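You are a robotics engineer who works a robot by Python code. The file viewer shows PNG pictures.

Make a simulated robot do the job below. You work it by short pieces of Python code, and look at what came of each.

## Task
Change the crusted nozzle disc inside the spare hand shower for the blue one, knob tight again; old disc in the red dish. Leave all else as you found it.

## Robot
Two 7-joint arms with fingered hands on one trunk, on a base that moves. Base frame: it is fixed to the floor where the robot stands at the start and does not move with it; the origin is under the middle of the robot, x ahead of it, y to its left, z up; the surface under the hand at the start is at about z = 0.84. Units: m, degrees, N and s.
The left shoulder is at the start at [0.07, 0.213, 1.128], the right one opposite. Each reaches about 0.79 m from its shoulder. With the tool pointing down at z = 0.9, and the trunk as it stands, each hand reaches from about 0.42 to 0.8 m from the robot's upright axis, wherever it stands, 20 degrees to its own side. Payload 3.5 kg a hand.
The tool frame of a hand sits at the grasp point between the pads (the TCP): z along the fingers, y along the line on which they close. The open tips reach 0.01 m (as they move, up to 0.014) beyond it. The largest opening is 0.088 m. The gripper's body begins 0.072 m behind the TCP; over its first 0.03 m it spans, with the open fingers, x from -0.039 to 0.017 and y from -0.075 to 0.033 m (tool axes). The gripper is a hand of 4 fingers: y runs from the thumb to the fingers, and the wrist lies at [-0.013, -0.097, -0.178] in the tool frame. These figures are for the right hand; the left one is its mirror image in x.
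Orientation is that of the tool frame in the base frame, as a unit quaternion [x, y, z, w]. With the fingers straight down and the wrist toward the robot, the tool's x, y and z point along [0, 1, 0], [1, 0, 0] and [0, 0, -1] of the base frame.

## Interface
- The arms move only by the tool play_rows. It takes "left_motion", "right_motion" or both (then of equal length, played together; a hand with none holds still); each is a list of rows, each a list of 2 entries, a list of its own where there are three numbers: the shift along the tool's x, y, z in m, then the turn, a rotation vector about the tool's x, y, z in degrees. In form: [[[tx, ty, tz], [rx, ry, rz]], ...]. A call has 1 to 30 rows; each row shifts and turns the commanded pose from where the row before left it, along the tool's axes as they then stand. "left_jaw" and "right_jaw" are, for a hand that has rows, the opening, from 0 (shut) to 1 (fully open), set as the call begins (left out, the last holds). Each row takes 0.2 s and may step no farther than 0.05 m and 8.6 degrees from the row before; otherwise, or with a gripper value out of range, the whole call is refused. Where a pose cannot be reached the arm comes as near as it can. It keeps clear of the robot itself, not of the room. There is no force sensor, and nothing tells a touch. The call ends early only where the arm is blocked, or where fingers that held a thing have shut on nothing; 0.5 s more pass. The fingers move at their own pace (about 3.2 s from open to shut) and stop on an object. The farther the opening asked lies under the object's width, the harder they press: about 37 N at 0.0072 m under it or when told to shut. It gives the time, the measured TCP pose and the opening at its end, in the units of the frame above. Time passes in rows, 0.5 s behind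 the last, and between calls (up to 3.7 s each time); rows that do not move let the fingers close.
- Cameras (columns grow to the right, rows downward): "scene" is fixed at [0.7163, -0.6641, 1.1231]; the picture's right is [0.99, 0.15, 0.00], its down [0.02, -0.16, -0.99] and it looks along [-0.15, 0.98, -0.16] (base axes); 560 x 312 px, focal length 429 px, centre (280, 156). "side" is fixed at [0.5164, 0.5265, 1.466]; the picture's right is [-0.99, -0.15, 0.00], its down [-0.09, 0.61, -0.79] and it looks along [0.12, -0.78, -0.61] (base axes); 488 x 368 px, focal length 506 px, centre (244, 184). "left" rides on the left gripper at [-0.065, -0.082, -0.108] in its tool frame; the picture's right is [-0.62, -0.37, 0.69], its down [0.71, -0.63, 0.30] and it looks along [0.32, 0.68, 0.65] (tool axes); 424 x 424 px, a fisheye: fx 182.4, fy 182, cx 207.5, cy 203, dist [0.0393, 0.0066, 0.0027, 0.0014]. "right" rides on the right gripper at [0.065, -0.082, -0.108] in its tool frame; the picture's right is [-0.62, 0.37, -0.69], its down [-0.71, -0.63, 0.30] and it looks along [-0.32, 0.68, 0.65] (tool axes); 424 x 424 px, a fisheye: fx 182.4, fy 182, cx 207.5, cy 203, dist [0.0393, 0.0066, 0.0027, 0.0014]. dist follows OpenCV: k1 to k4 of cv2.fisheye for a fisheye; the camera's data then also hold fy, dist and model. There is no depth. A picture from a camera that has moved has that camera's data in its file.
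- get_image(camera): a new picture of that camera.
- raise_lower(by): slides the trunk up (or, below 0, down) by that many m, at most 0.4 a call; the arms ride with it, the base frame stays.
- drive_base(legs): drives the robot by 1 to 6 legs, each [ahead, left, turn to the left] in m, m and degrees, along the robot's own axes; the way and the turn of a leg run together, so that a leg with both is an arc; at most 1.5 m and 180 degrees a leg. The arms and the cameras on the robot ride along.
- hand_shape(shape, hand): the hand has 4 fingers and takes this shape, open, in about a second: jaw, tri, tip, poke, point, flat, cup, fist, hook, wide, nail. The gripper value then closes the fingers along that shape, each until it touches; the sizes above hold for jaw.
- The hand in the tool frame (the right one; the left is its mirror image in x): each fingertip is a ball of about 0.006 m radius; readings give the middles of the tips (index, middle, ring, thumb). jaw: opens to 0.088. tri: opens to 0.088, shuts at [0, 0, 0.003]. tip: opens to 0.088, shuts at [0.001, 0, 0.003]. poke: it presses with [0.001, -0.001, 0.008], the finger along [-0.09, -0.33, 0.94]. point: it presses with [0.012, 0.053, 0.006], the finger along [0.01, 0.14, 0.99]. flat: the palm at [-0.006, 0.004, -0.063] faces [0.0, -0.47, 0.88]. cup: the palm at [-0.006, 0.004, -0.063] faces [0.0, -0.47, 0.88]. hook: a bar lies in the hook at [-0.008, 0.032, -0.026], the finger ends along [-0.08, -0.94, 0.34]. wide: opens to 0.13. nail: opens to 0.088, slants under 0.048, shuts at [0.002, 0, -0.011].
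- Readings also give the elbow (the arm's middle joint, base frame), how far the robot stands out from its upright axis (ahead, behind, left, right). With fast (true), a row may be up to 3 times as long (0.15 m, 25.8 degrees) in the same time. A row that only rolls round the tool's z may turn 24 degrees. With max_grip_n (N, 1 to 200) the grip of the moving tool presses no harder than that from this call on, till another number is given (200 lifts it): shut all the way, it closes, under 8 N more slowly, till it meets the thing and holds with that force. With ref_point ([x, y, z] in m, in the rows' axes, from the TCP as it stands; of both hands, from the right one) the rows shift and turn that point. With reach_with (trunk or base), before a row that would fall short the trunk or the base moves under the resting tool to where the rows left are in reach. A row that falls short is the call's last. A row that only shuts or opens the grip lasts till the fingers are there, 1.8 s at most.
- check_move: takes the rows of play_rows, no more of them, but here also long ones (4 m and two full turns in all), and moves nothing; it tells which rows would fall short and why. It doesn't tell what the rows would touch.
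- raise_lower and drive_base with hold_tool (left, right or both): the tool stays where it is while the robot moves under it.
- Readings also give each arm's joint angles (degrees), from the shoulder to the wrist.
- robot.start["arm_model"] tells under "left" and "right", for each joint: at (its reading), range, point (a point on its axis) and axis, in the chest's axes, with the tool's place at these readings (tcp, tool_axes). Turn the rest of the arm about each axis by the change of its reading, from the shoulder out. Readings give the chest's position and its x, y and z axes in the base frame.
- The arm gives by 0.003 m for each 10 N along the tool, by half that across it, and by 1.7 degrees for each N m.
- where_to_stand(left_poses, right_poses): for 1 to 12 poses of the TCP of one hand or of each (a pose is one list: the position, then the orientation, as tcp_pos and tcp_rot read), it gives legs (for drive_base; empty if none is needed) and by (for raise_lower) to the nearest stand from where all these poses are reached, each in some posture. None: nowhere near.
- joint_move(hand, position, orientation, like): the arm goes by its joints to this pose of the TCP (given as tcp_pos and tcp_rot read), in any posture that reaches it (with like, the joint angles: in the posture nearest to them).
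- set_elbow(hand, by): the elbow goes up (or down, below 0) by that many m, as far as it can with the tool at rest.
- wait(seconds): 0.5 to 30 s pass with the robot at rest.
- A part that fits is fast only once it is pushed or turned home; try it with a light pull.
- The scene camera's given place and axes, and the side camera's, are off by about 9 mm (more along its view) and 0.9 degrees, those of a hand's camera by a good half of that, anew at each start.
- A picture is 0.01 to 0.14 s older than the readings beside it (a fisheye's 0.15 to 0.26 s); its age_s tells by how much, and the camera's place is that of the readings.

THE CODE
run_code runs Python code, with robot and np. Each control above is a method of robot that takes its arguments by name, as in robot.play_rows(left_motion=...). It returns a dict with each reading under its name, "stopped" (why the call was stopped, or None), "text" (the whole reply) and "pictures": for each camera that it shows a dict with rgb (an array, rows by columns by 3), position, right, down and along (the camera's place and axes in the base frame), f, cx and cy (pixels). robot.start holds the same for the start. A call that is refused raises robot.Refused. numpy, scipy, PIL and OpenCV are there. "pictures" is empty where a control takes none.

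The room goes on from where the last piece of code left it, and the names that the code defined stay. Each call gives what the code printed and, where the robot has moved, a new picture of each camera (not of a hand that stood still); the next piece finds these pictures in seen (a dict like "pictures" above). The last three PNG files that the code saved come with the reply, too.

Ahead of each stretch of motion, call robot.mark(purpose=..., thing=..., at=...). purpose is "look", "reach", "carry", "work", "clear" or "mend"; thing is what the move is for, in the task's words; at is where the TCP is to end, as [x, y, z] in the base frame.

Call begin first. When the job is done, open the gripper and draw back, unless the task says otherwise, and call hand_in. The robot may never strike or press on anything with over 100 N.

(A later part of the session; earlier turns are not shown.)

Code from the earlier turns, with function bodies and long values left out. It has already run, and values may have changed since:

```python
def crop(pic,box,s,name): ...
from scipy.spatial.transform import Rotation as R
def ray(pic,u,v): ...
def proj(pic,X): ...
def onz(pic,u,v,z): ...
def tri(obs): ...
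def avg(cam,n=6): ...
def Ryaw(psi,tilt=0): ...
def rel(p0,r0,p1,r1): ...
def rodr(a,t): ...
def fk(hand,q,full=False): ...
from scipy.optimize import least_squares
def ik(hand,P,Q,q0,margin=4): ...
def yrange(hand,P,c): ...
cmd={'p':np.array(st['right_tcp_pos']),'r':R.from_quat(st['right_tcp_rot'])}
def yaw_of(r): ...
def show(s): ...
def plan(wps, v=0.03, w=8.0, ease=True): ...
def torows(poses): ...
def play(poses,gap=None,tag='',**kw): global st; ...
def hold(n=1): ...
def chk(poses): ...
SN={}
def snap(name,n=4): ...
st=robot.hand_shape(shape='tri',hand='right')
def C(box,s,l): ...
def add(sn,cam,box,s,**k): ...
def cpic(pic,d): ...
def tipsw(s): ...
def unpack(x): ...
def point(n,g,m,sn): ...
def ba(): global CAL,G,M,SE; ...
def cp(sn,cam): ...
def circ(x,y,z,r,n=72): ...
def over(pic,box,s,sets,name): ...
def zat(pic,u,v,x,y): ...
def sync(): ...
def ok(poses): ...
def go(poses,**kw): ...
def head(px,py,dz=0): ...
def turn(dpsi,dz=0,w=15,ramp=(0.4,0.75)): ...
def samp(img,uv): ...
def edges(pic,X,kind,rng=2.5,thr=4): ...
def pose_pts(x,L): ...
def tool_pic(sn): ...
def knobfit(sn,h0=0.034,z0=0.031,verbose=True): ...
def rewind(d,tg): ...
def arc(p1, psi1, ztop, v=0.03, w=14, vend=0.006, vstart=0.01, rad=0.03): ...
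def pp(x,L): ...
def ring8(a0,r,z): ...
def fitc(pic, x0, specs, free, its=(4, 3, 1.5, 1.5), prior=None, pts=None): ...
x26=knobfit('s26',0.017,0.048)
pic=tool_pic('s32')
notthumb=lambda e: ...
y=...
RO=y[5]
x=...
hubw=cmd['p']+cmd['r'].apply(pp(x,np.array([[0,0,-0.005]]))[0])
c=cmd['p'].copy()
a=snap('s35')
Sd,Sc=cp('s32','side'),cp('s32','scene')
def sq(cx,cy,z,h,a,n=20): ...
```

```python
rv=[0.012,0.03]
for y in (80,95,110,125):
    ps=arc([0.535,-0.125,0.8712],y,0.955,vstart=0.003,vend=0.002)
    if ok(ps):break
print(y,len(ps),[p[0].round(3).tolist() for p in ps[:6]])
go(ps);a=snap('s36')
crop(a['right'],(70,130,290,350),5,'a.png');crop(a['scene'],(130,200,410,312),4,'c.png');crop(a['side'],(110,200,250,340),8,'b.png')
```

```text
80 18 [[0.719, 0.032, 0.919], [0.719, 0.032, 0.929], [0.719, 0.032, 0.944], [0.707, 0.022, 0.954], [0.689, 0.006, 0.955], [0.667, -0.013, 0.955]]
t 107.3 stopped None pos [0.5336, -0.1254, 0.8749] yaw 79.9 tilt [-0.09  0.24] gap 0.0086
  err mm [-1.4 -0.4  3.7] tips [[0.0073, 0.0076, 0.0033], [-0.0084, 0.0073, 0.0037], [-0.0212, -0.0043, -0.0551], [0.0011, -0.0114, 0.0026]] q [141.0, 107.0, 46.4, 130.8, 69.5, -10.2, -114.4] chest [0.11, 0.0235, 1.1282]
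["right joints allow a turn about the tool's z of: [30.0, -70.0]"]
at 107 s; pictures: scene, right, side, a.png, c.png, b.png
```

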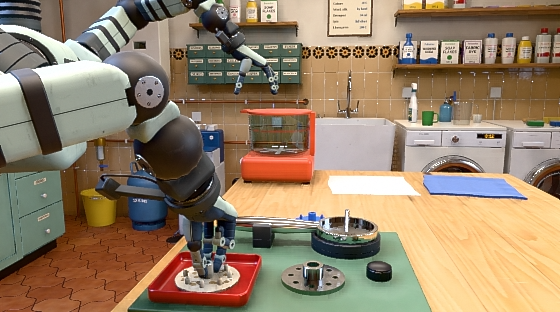

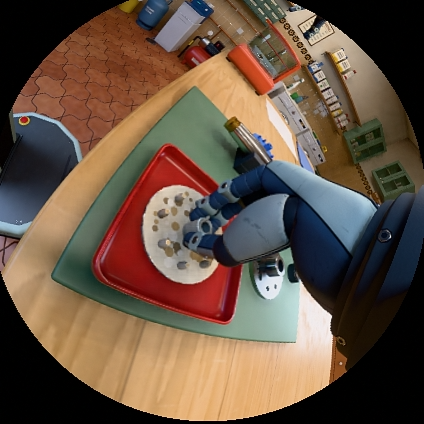

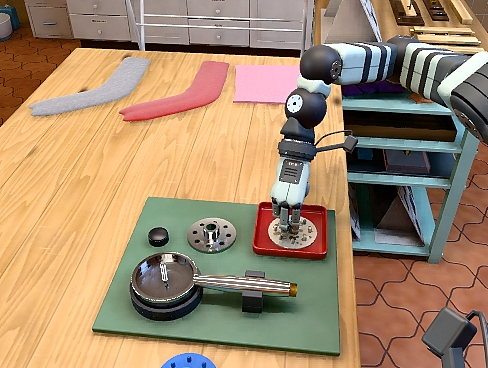

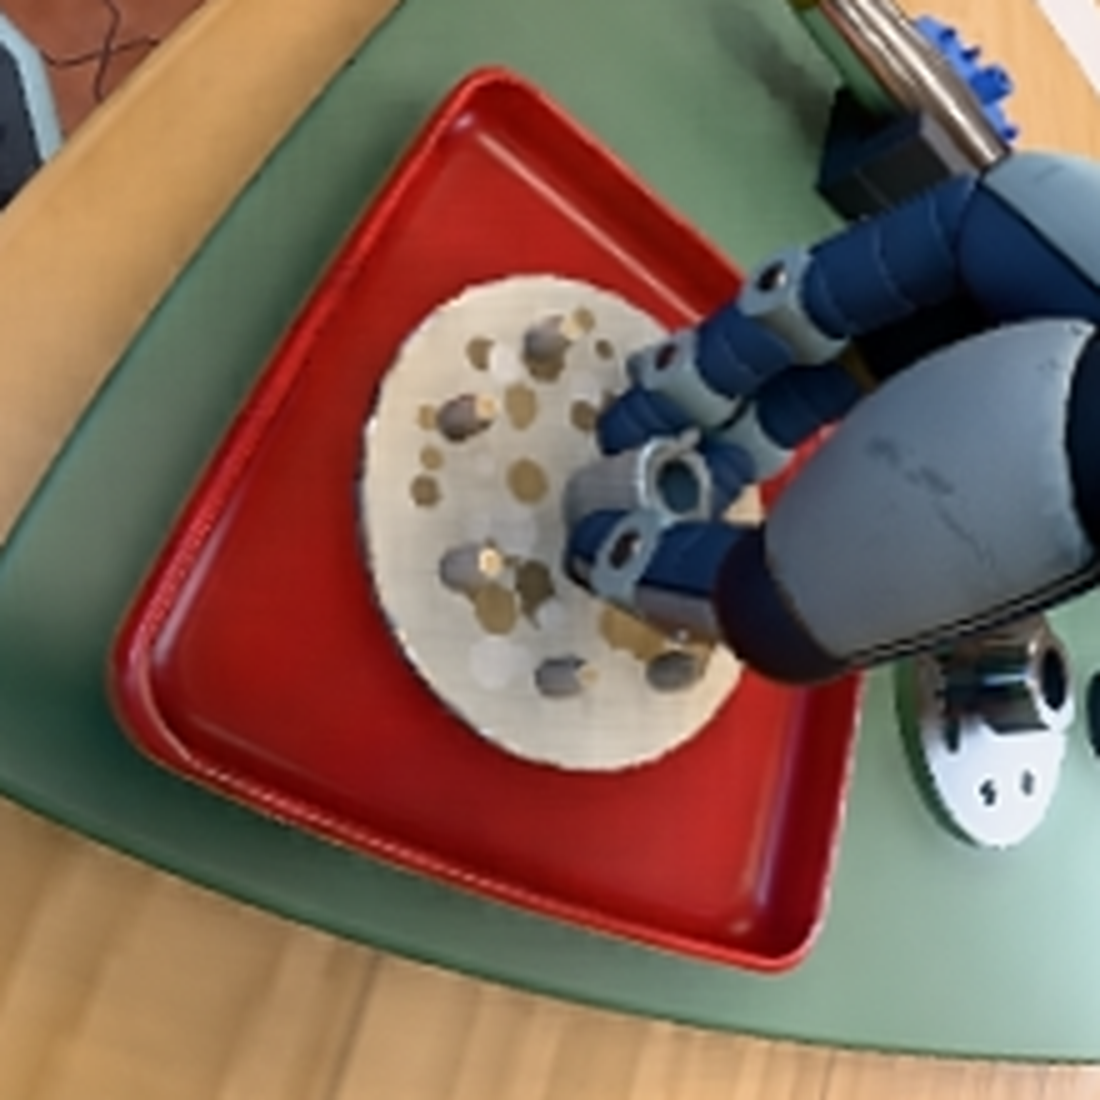

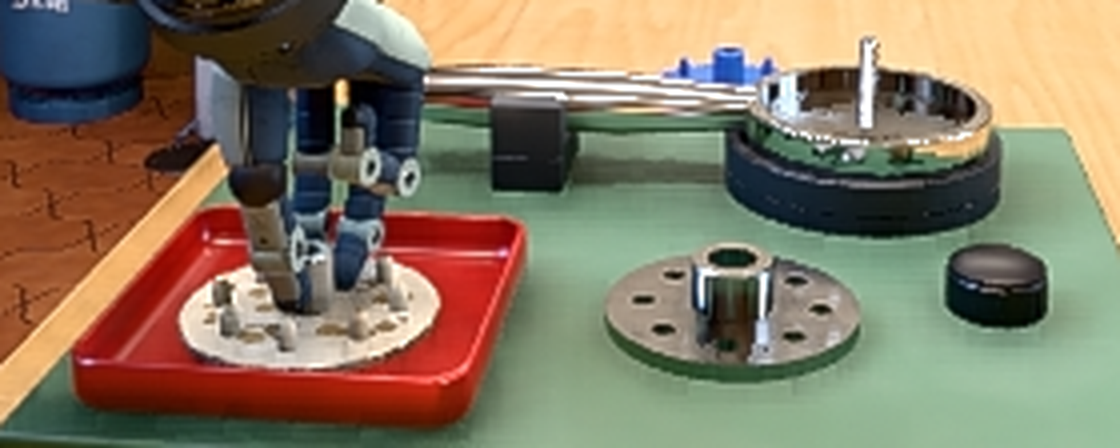

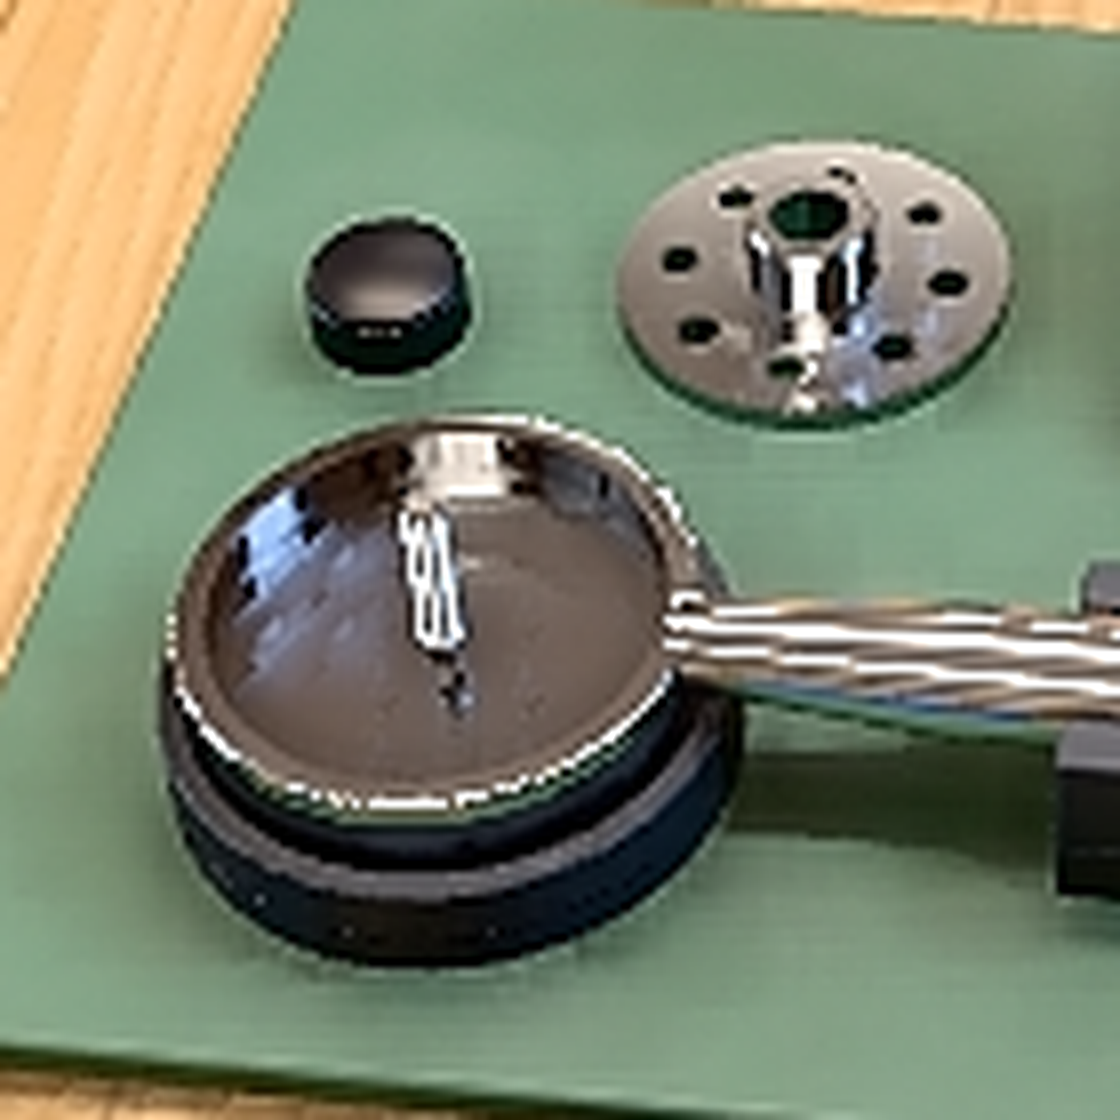

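```python
robot.mark(purpose='clear',thing='crusted nozzle disc',at=[0.535,-0.125,0.91])
go(hold(1),gap=0.029);snap('s37')
robot.mark(purpose='reach',thing='blue nozzle disc',at=[0.6495,0.173,0.859])
rv=[0.03,0.02]
go(arc([0.6498,0.173,0.888],80,0.94));a=snap('s38')
def fingers(e):
    u,v=e[:,0],e[:,1]
    return (u>188)&(v>196)&(v<272)
def discfit(sn,x0,RD=0.0431,free=(0,1,2,3,4),its=(5,3,1.5,1.5)):
    pic=tool_pic(sn);im=pic['rgb'].astype(float);bl=im[...,2]-im[...,0]
    def mk(e,n): return (samp(bl,e-2*n)>45)&(samp(bl,e+2*n)<12)&(samp(im[...,2],e-2.5*n)>110)
    def fun(x):
        L=circ(0,0,0,RD,160);X=pp(x,L);nr=X-x[:3];near=((pic['position']-X)*nr).sum(1)>0
        L[near,2]=0.0022;return pp(x,L)
    x=fitc(pic,x0,[(fun,'blue',mk)],free,its)
    print(sn,'disc in tool',(x[:3]*1000).round(1),np.degrees(x[3:5]).round(1));return x
x=discfit('s38',[0,0,0.045,0,0],free=(0,1,2))
over(tool_pic('s38'),(100,180,220,300),9,[pp(x,circ(0,0,0,0.0431)),pp(x,circ(0,0,0,0.008,30)),pp(x,circ(0,0,-0.0193,0.008,30)),pp(x,circ(0,0,-0.0193,0.0045,30))],'a.png')
crop(a['scene'],(130,180,410,312),4,'c.png')
```

```text
t 109.3 stopped None pos [0.5345, -0.1253, 0.8715] yaw 79.9 tilt [-0.09  0.24] gap 0.0295
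  err mm [-0.5 -0.3  0.3] tips [[0.0073, 0.0212, 0.0034], [-0.0081, 0.0192, 0.0026], [-0.0214, -0.0062, -0.0458], [0.0004, -0.0209, 0.0014]] q [140.9, 107.1, 46.2, 130.7, 69.4, -10.0, -114.6] chest [0.1106, 0.0234, 1.1293]
["right joints allow a turn about the tool's z of: [30.0, -70.0]"]
t 113.4 stopped None pos [0.6495, 0.1736, 0.8896] yaw 79.9 tilt [-0.1   0.12] gap 0.0288
  err mm [-0.3  0.6  1.6] tips [[0.0079, 0.0204, 0.0037], [-0.0081, 0.0192, 0.0026], [-0.0214, -0.0062, -0.0458], [0.0004, -0.0209, 0.0014]] q [110.3, 32.3, 55.3, 93.3, 27.8, -10.2, -77.5] chest [0.1121, 0.0258, 1.1296]
["right joints allow a turn about the tool's z of: [130.0, -100.0]"]
   n [144] med 0.1
s38 disc in tool [-2.2 -3.1 46.3] [0. 0.]
at 113 s; pictures: scene, right, side, a.png, c.png
```

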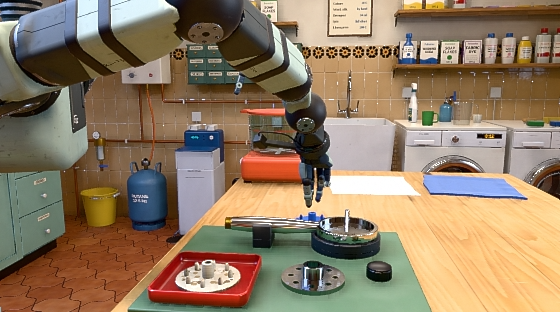

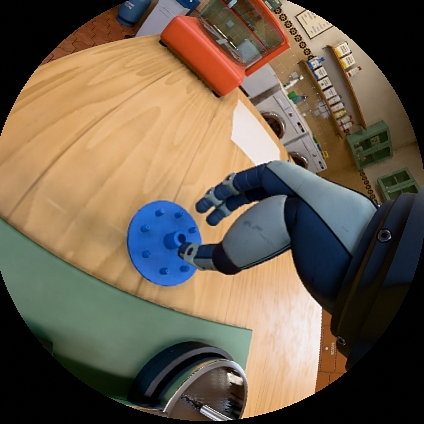

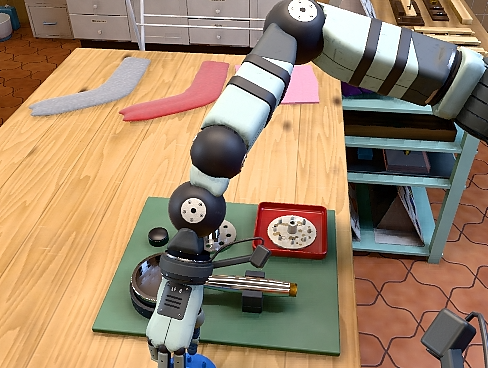

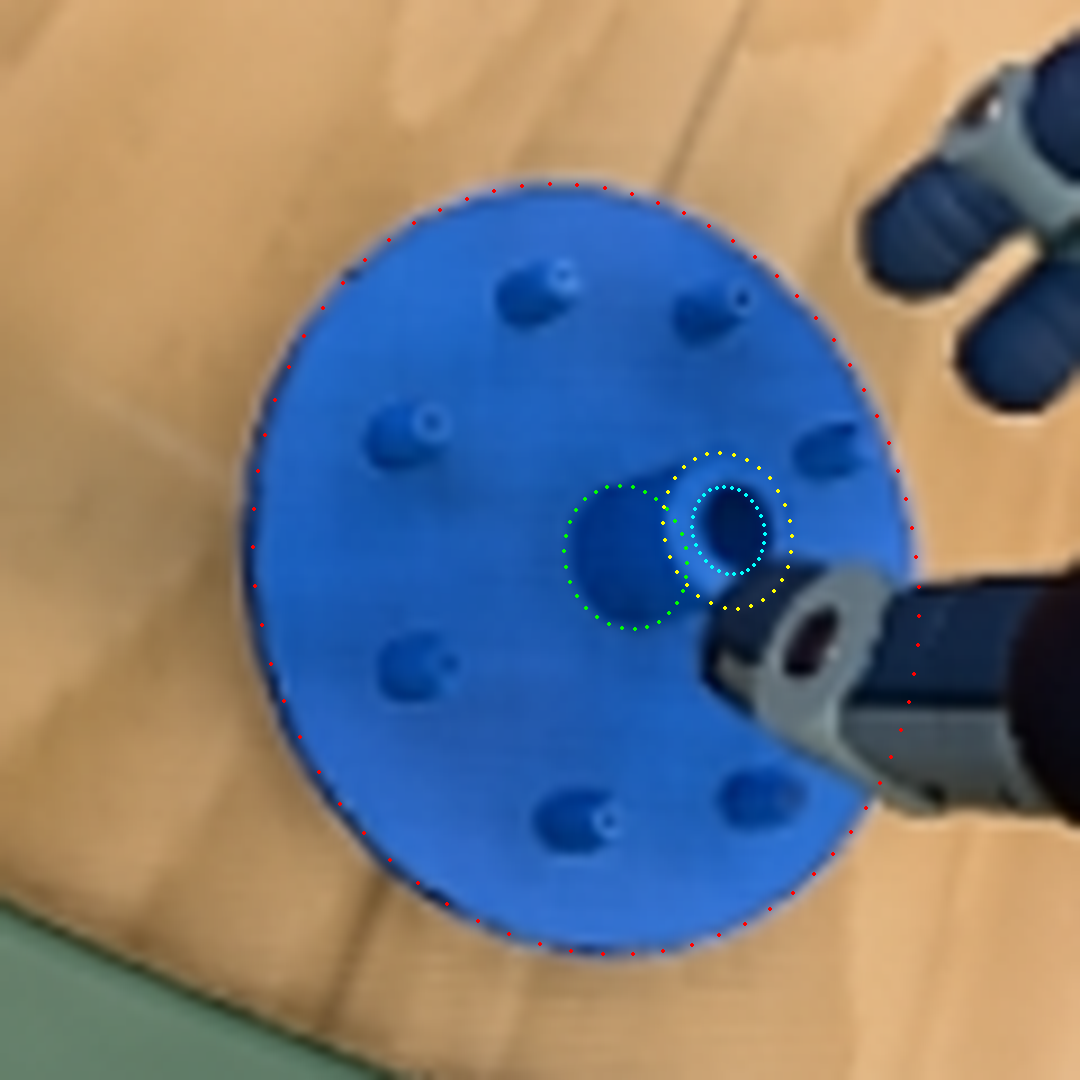

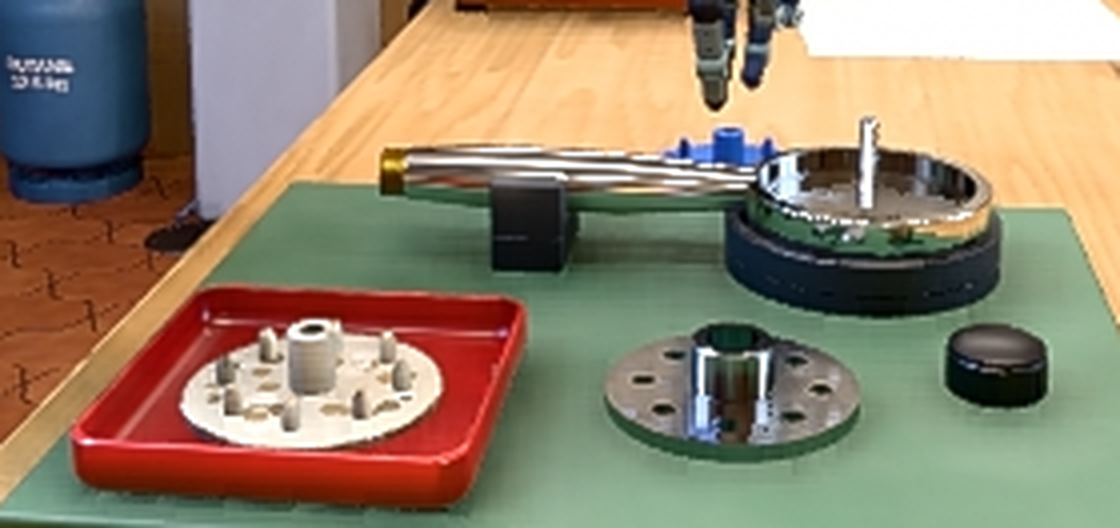

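```python
x=discfit('s38',x)
tg=cmd['p']+cmd['r'].apply([-0.0026,-0.0015,0.030]);print(tg)
go(plan([(tg+[0,0,0.018],80),(tg,80)],v=0.009));snap('s39');x39=discfit('s39',[0,-0.0015,0.016,0,0])
```

```text
n [144] med 0.02
s38 disc in tool [-2.1 -3.1 46. ] [0.5 0. ]
[0.65210003 0.1710713  0.858     ]
t 115.2 stopped None pos [0.652, 0.1707, 0.8607] yaw 79.9 tilt [-0.1   0.12] gap 0.0296
  err mm [-0.1 -0.4  2.7] tips [[0.0079, 0.0204, 0.0037], [-0.0062, 0.0204, 0.0032], [-0.0214, -0.0062, -0.0458], [0.0004, -0.0209, 0.0014]] q [106.7, 31.8, 53.8, 91.7, 24.7, -8.7, -79.4] chest [0.1122, 0.0257, 1.1296]
["right joints allow a turn about the tool's z of: [130.0, -100.0]"]
   n [120] med 0.09
s39 disc in tool [ 1.1 -1.  15.4] [ 0.4 -0.1]
at 115 s; pictures: scene, right, side
```

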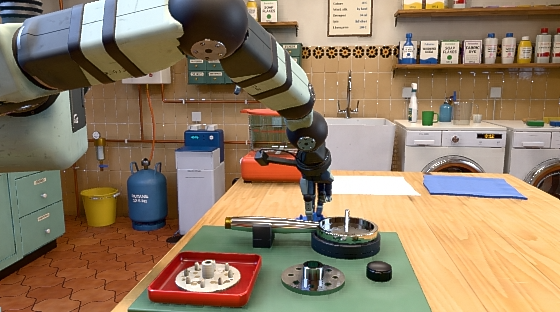

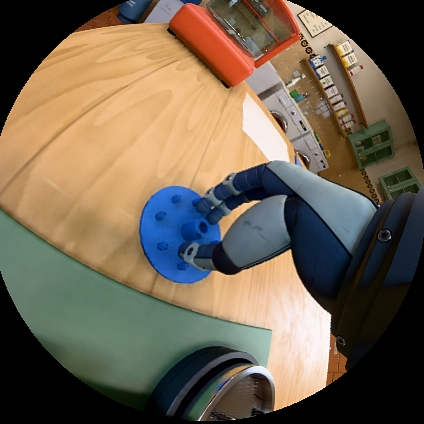

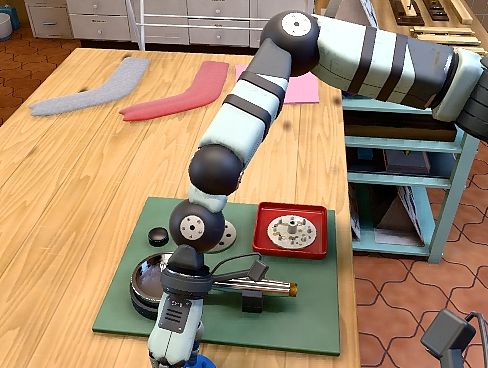

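```python
go(hold(1),gap=0,max_grip_n=10);snap('s40');x40=discfit('s40',x39)
assert st['right_finger_gap']>0.006 and np.abs(x40[3:5]).max()<0.06
robot.mark(purpose='carry',thing='blue nozzle disc into the shower head',at=[0.7186,0.032,0.895])
rv=[0.02,0.004]
go(arc([0.7188,0.0320,0.941],80,0.948,vstart=0.005,vend=0.003));a=snap('s41');x41=discfit('s41',x40)
x=x41
over(tool_pic('s41'),(90,170,230,310),8,[pp(x,circ(0,0,0,0.0431)),pp(x,circ(0,0,0,0.008,30)),pp(x,circ(0,0,-0.0193,0.008,30)),pp(x,circ(0,0,-0.0193,0.0045,30))],'a.png')
crop(a['scene'],(300,170,400,270),10,'c.png');crop(a['side'],(110,220,230,340),9,'b.png')
```

```text
t 117.1 stopped None pos [0.6521, 0.1707, 0.8607] yaw 79.9 tilt [-0.1   0.12] gap 0.0075
  err mm [-0.  -0.4  2.7] tips [[0.0083, 0.0079, 0.002], [-0.0066, 0.0078, 0.0032], [-0.0207, -0.0058, -0.0506], [0.0005, -0.0139, 0.0021]] q [106.7, 31.8, 53.8, 91.7, 24.7, -8.7, -79.4] chest [0.1122, 0.0257, 1.1296]
["right joints allow a turn about the tool's z of: [130.0, -100.0]"]
   n [122] med 0.1
s40 disc in tool [ 0.2 -1.9 15.5] [ 0.1 -0.1]
t 120.3 stopped None pos [0.7187, 0.0314, 0.9438] yaw 79.9 tilt [-0.21  0.25] gap 0.0074
  err mm [-0.1 -0.6  2.8] tips [[0.0074, 0.0075, 0.004], [-0.0066, 0.0078, 0.0032], [-0.0215, -0.004, -0.055], [0.0005, -0.0139, 0.0021]] q [122.4, 48.8, 46.7, 88.2, 32.4, -29.2, -92.9] chest [0.113, 0.0244, 1.1288]
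["right joints allow a turn about the tool's z of: [160.0, -180.0]"]
   n [95] med 0.1
s41 disc in tool [ 0.1 -2.3 15.5] [ 1.  -1.3]
at 120 s; pictures: scene, right, side, a.png, c.png, b.png
```

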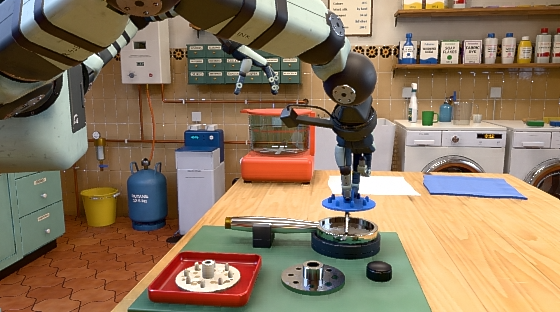

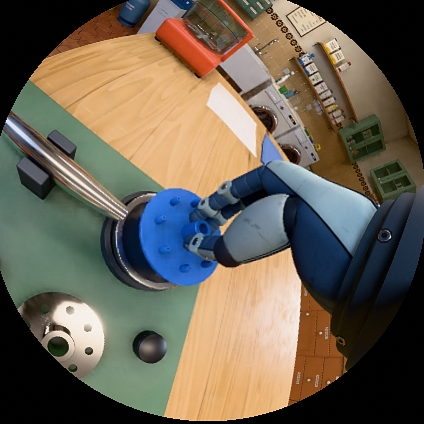

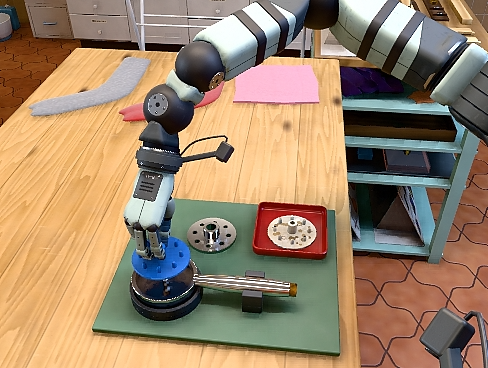

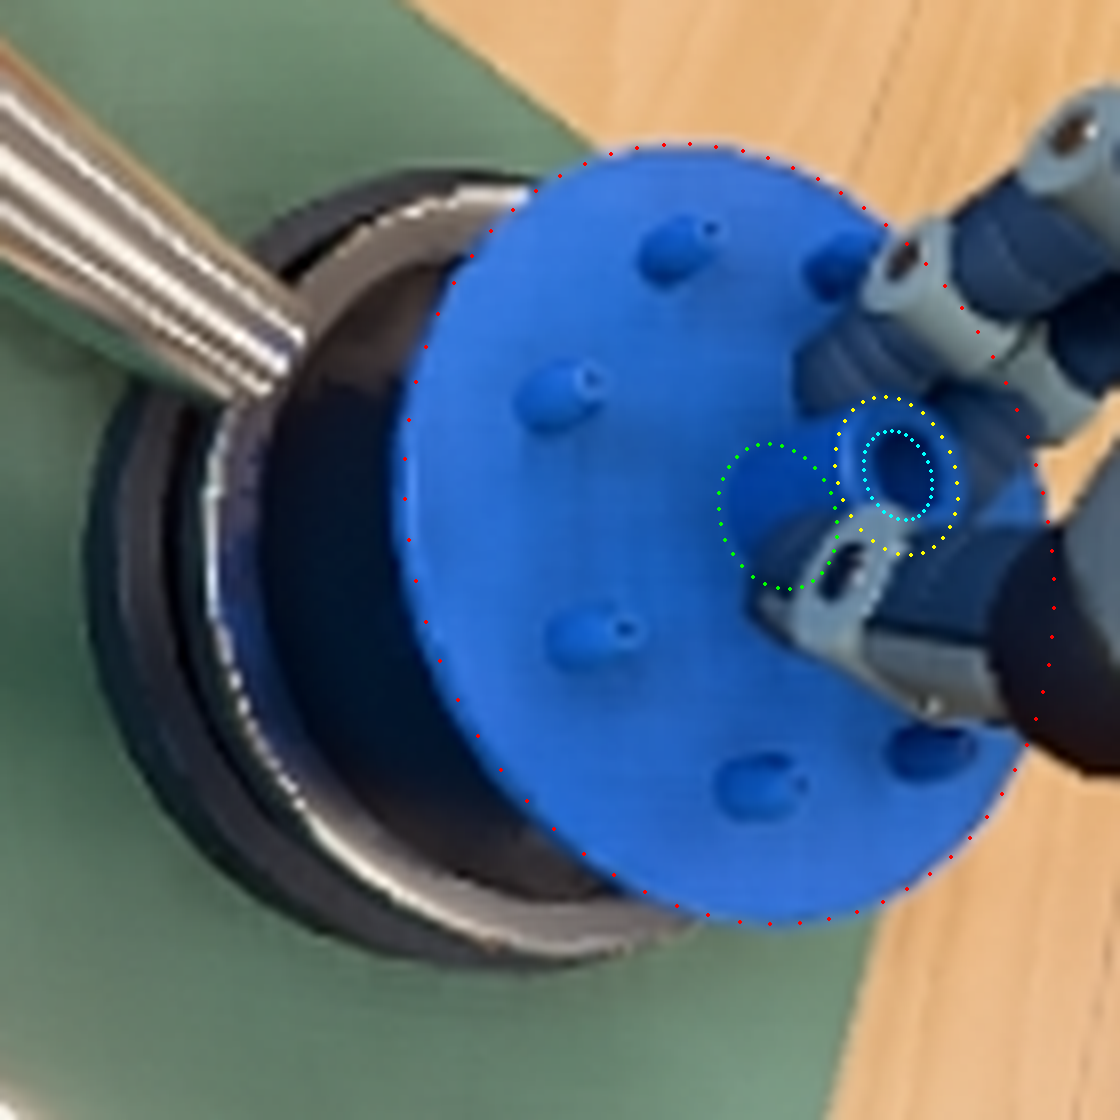

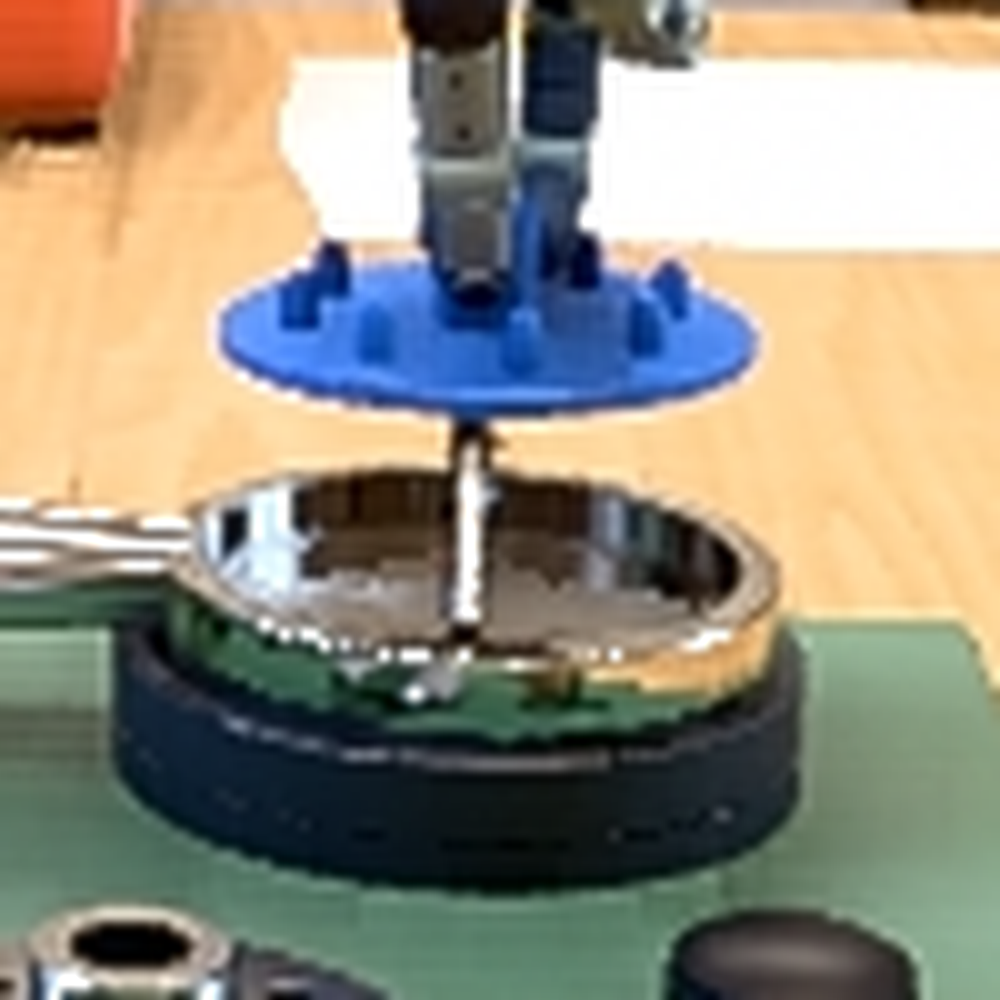

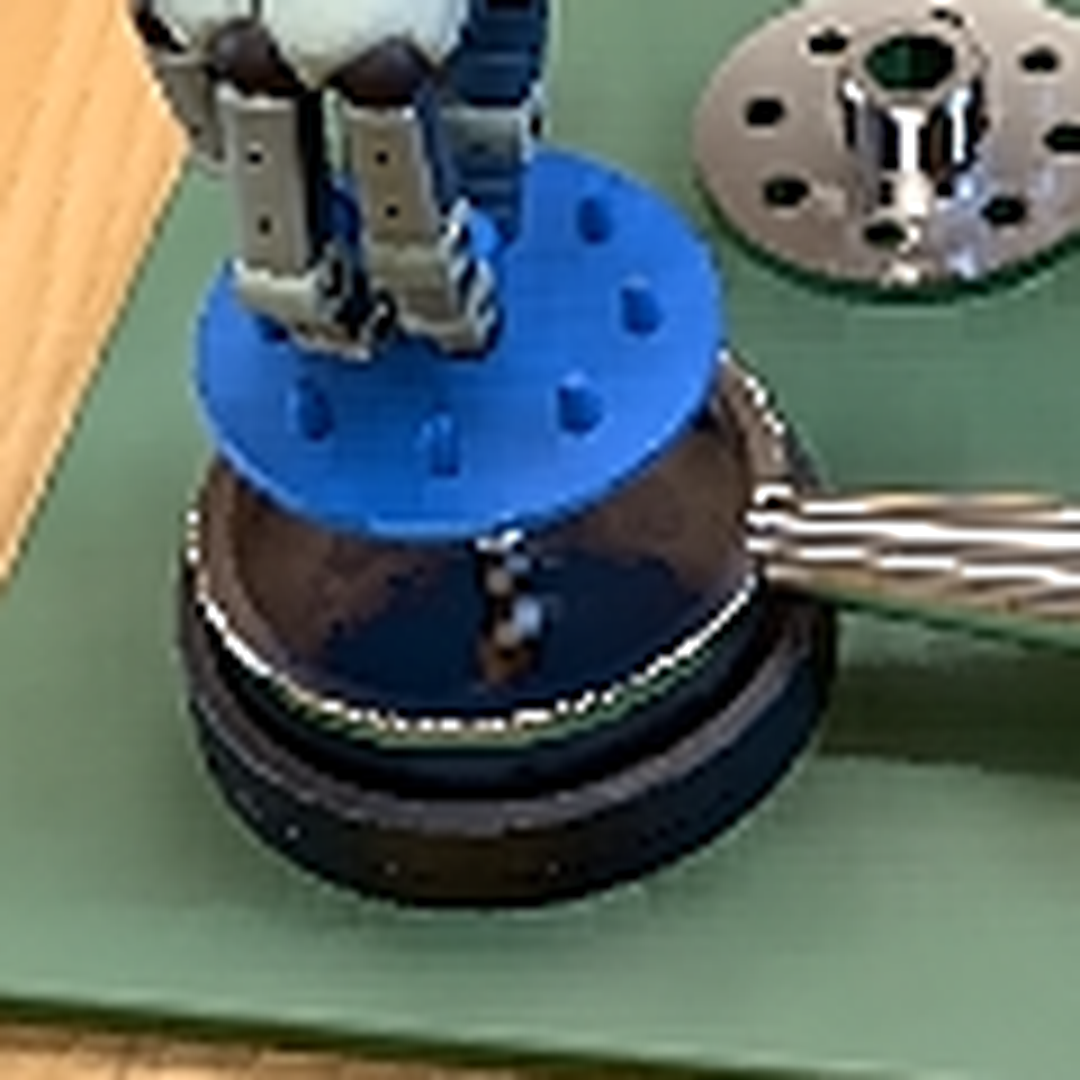

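```python
def fitm(x0,specs,free,its=(3,2,1.2,1.2),extra=None):
    x=np.array(x0,float);free=list(free)
    for rg in its:
        E=[]
        for pic,fun,kind,mk in specs:
            e,n,m=edges(pic,fun(x),kind,rg,6);m&=mk(e,n);E.append((pic,fun,e,n,m))
        def f(y):
            z=x.copy();z[free]=y
            return np.concatenate([((proj(pic,fun(z))-e)*n).sum(1)[m] for pic,fun,e,n,m in E]+([np.ravel(extra(z))] if extra else []))
        s=least_squares(f,x[free],loss='cauchy',f_scale=0.4,x_scale='jac');x[free]=s.x
    print('   n',[int(e[4].sum()) for e in E],'med',np.median(np.abs(s.fun)).round(2))
    return x
def bluespec(pic,RD=0.0431,th=0.0022):
    im=pic['rgb'].astype(float);bl=im[...,2]-im[...,0]
    def mk(e,n): return (samp(bl,e-1.5*n)>70)&(samp(bl,e+2*n)<45)&(samp(im[...,2],e-2*n)>130)
    def fun(x):
        L=circ(0,0,0,RD,160);X=pp(x,L);nr=X-x[:3];near=((pic['position']-X)*nr).sum(1)>0
        L[near,2]=th;return pp(x,L)
    return (pic,fun,'blue',mk)
pic=tool_pic('s41')
tips=np.array(C((90,170),8,[(711,230),(592,380),(626,629),(802,785),(971,747)]));hubc=np.array(C((90,170),8,[(903,472)]))
def near(P,Q): return Q-P[np.linalg.norm(P[None]-Q[:,None],axis=2).argmin(1)]
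# points alone
f=lambda x:np.r_[near(proj(pic,pp(x,ring8(x[5],0.030,x[6]))),tips).ravel(),(proj(pic,pp(x,np.array([[0,0,x[7]]])))-hubc).ravel()]
a0=min(range(0,45,2),key=lambda a:np.abs(f(np.r_[x41,a,-0.008,-0.02])).sum())
xd=fitm(np.r_[x41,a0,-0.008,-0.02],[bluespec(pic)],range(8),extra=lambda x:2*f(x));print('disc',(xd[:3]*1000).round(2),np.degrees(xd[3:5]).round(2),xd[5:],f(xd).round(2))
pic38=tool_pic('s38');t38=np.array(C((100,180),9,[(563,275),(742,298),(431,423),(448,663),(608,821),(862,431)]));h38=np.array(C((100,180),9,[(737,528)]))
f38=lambda x:np.r_[near(proj(pic38,pp(x,ring8(x[5],0.030,x[6]))),t38).ravel(),(proj(pic38,pp(x,np.array([[0,0,x[7]]])))-h38).ravel()]
x38=fitm(np.r_[-.002,-.003,.046,0,0,a0,-0.008,-0.02],[bluespec(pic38)],range(8),extra=lambda x:2*f38(x));print('disc38',(x38[:3]*1000).round(2),np.degrees(x38[3:5]).round(2),x38[5:],f38(x38).round(2))
im=pic['rgb'].astype(float);bl=im[...,2]-im[...,0]
nb=lambda e,n:(samp(bl,e-2*n)<60)&(samp(bl,e+2*n)<60)&(e[:,0]<165)
xh=fitm([0.001,-0.001,0.056,x26[3],x26[4]],[(pic,lambda x:pp(x,circ(0,0,0,0.0445,160)),'out+',nb)],[0,1,2]);print('head',(xh[:3]*1000).round(2),'stud top',(pp(xh,np.array([[0,0,-0.026]]))*1000).round(2))
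over(pic,(90,170,230,310),8,[pp(xd,circ(0,0,0,0.0431)),pp(xd,ring8(xd[5],0.03,xd[6])),pp(xh,circ(0,0,0,0.0445)),pp(xh,circ(0,0,0.0005,0.05))],'a.png')
# fixed cameras
Sc,Sd=cp('s41','scene'),cp('s41','side')
wd=fitm([0.719,0.030,0.927,0,0],[bluespec(Sc,th=-0.0022),bluespec(Sd,th=-0.0022)],range(5));print('disc world',wd[:3].round(4),np.degrees(wd[3:5]).round(1))
Sc6,Sd6=cp('s36','scene'),cp('s36','side')
stud,e=tri([(Sc6,347.3,209.9),(Sd6,110+423/8,200+505/8)]);print('stud top world',stud.round(4),e)
hw=np.r_[stud[0]-0.0004,stud[1],stud[2]-0.026,0,0.015]
sets=[pp(hw,circ(0,0,0,0.0445)),pp(hw,circ(0,0,0,0.05)),pp(hw,circ(0,0,0.026,0.0035,16))]
over(Sc6,(310,200,390,250),13,sets,'b.png');over(Sd6,(125,245,205,315),13,sets,'c.png')
```

```text
n [117] med 0.1
disc [ 0.15 -2.39 15.57] [ 0.81 -1.65] [ 2.37210445e+01 -1.08080408e-02 -2.03427985e-02] [-0.03 -0.12 -0.06 -0.08 -0.1   0.05  0.24  0.4   0.    0.23  0.03  0.09]
   n [144] med 0.09
disc38 [-2.08 -3.16 46.02] [0.44 0.03] [ 2.66035828e+01 -9.48966259e-03 -2.03583958e-02] [-0.09 -0.75  0.48 -0.37 -0.12 -0.25  0.04  0.09 -0.17  0.31  0.05 -1.6
 -0.02 -0.1 ]
   n [57] med 0.11
head [ 0.74 -0.56 58.09] stud top [[ 0.35 -0.29 32.1 ]]
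   n [136, 123] med 0.1
disc world [0.7183 0.0309 0.9257] [-0.8 -1. ]
stud top world [0.7168 0.0318 0.9131] [np.float64(0.0), np.float64(0.0)]
at 120 s; pictures: a.png, b.png, c.png
```

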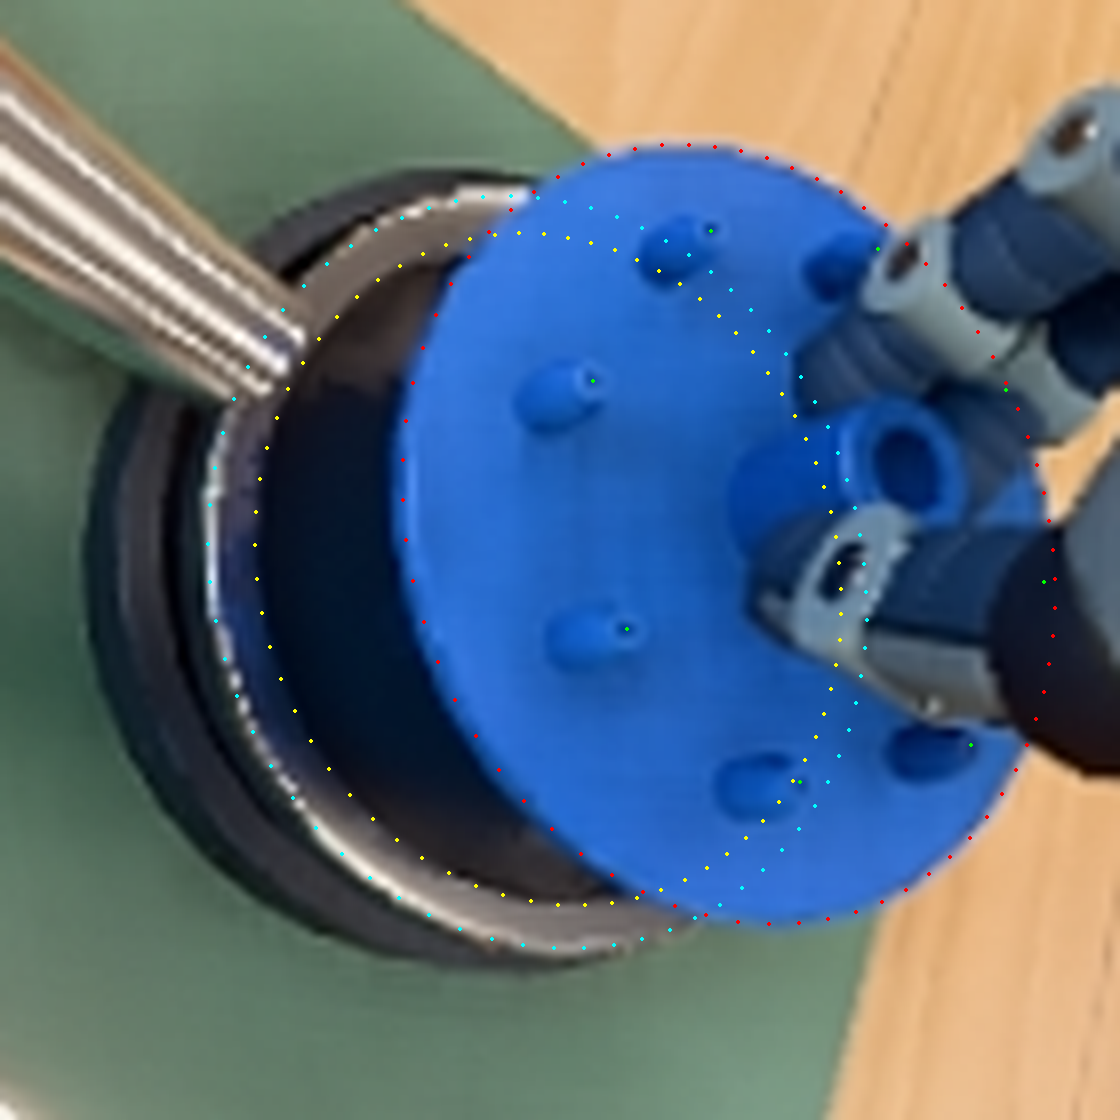

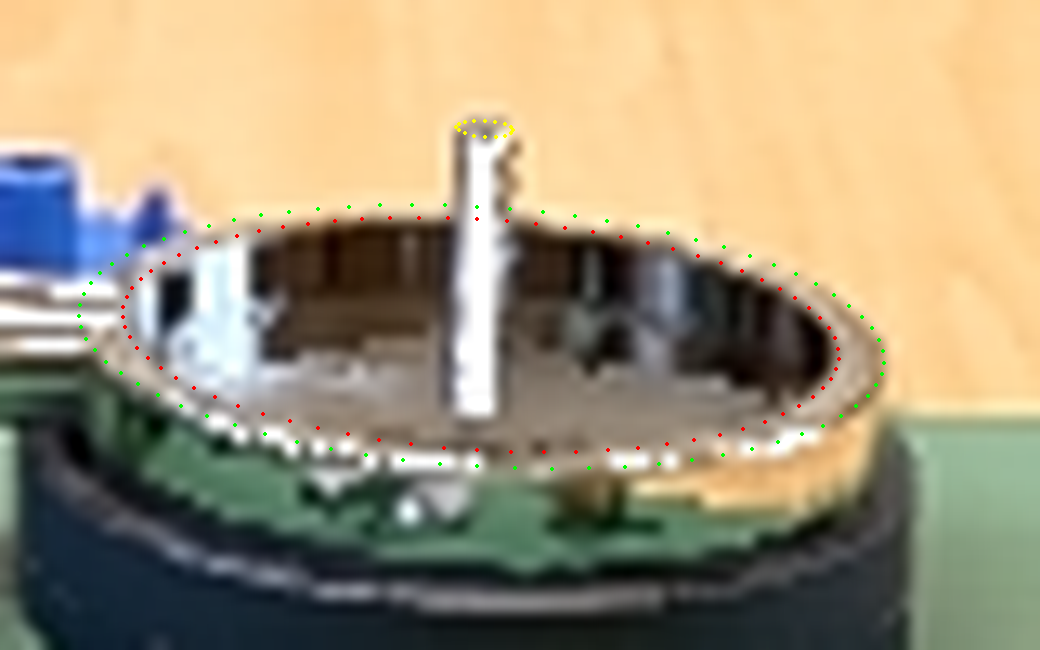

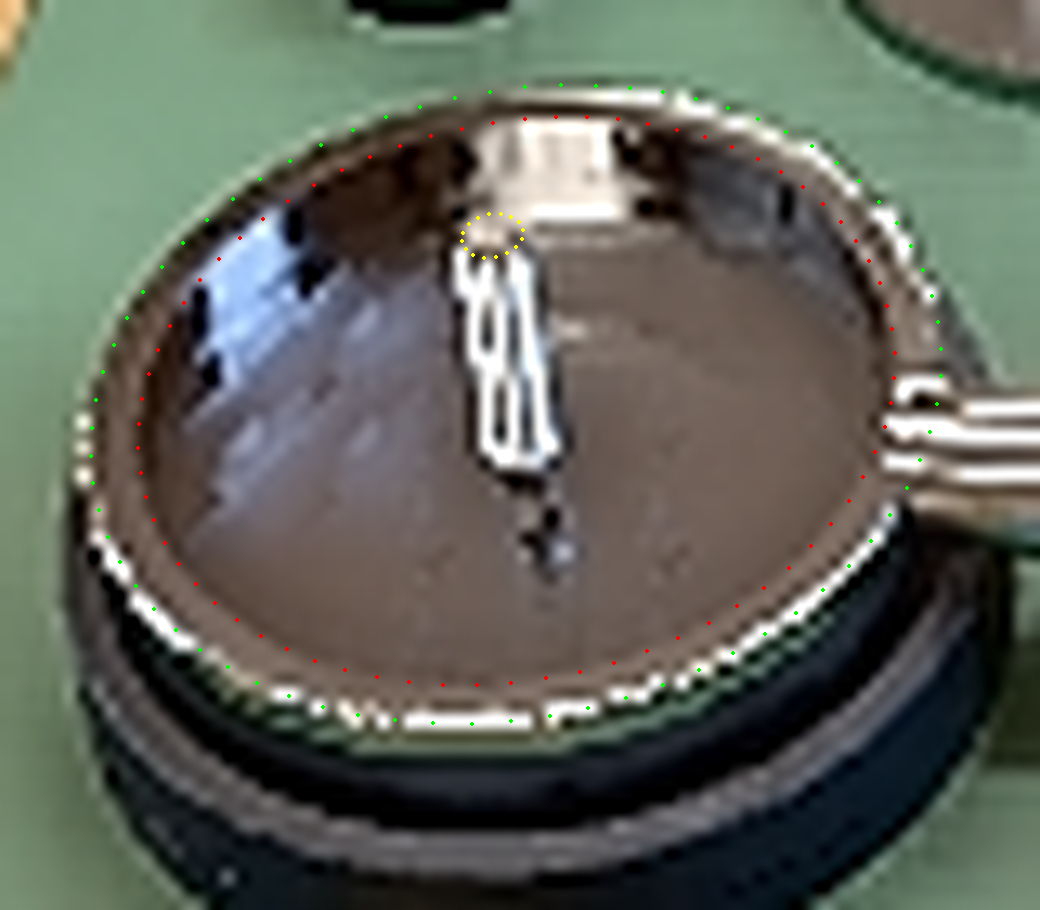

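```python
from scipy.spatial.transform import Slerp
def nudge(dw,rw=(0,0,0),ref=(0,0,0),n=3):
    # shift a tool-fixed point by dw and turn about it by rw (base axes, degrees)
    ref=np.array(ref,float);c=cmd['p']+cmd['r'].apply(ref);out=[]
    for t in np.linspace(0,1,n+1)[1:]:
        r=R.from_rotvec(np.array(rw,float)*t,degrees=True)*cmd['r'];out.append((c+np.array(dw)*t-r.apply(ref),cmd['psi']+rw[2]*t,r))
    return out
go(nudge([-0.0016,0.0008,-0.0072],(0.5,2.0,0),xd[:3],3));a=snap('s42')
def wdisc(sn,x0):
    Sc,Sd=cp(sn,'scene'),cp(sn,'side')
    w=fitm(x0,[bluespec(Sc,th=-0.0022),bluespec(Sd,th=-0.0022)],range(5));print('disc world',w[:3].round(4),np.degrees(w[3:5]).round(1));return w
wd=wdisc('s42',[0.7168,0.0318,0.9185,0,0.015]);x42=discfit('s42',xd[:5])
def headfit(sn,z0,RI=0.0438,tilt=None,umax=165):
    pic=tool_pic(sn);im=pic['rgb'].astype(float);bl=im[...,2]-im[...,0]
    nb=lambda e,n:(samp(bl,e-2*n)<60)&(samp(bl,e+2*n)<60)&(e[:,0]<umax)
    t=x26[3:5]-(Ryaw(SN[sn]['cmd']['psi']).inv()*SN[sn]['cmd']['r']).as_rotvec()[:2] if tilt is None else tilt
    xh=fitm([0.001,-0.002,z0,*t],[(pic,lambda x:pp(x,circ(0,0,0,RI,160)),'out+',nb)],[0,1,2]);print(sn,'head',(xh[:3]*1000).round(2),'stud top',(pp(xh,np.array([[0,0,-0.026]]))*1000).round(2));return xh
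headfit('s35',0.028);headfit('s41',0.056);xh=headfit('s42',0.048)
over(tool_pic('s42'),(90,170,230,310),8,[pp(x42,circ(0,0,0,0.0431)),pp(xh,circ(0,0,0,0.0438)),pp(xh,circ(0,0,0.0005,0.05))],'a.png')
s_=[pp(wd,circ(0,0,0,0.0431)),pp(hw,circ(0,0,0.026,0.0035,16)),pp(wd,circ(0,0,-0.0022,0.0045,16))]
over(cp('s42','scene'),(310,185,390,250),13,s_,'b.png');over(cp('s42','side'),(125,230,205,315),13,s_,'c.png')
```

```text
t 121.2 stopped None pos [0.7182, 0.0324, 0.9359] yaw 79.9 tilt [-2.15  0.42] gap 0.0073
  err mm [ 0.5 -0.3  2.1] tips [[0.007, 0.0079, 0.0041], [-0.0066, 0.0078, 0.0032], [-0.0213, -0.0034, -0.0554], [0.0005, -0.0139, 0.0021]] q [120.7, 48.2, 46.8, 86.6, 31.7, -31.0, -92.4] chest [0.113, 0.0245, 1.1288]
["right joints allow a turn about the tool's z of: [160.0, -110.0]"]
   n [134, 120] med 0.11
disc world [0.717  0.0315 0.9178] [-0.9  1.4]
   n [94] med 0.09
s42 disc in tool [ 0.  -2.5 15.4] [ 1.5 -1.2]
   n [54] med 0.12
s35 head [ 1.66 -2.49 23.69] stud top [[ 1.27 -2.22 -2.3 ]]
   n [57] med 0.1
s41 head [ 1.66 -1.87 55.49] stud top [[ 1.27 -1.6  29.5 ]]
   n [56] med 0.1
s42 head [-0.39 -2.69 47.99] stud top [[ 0.15 -2.35 22.  ]]
at 121 s; pictures: scene, right, side, a.png, b.png, c.png
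```

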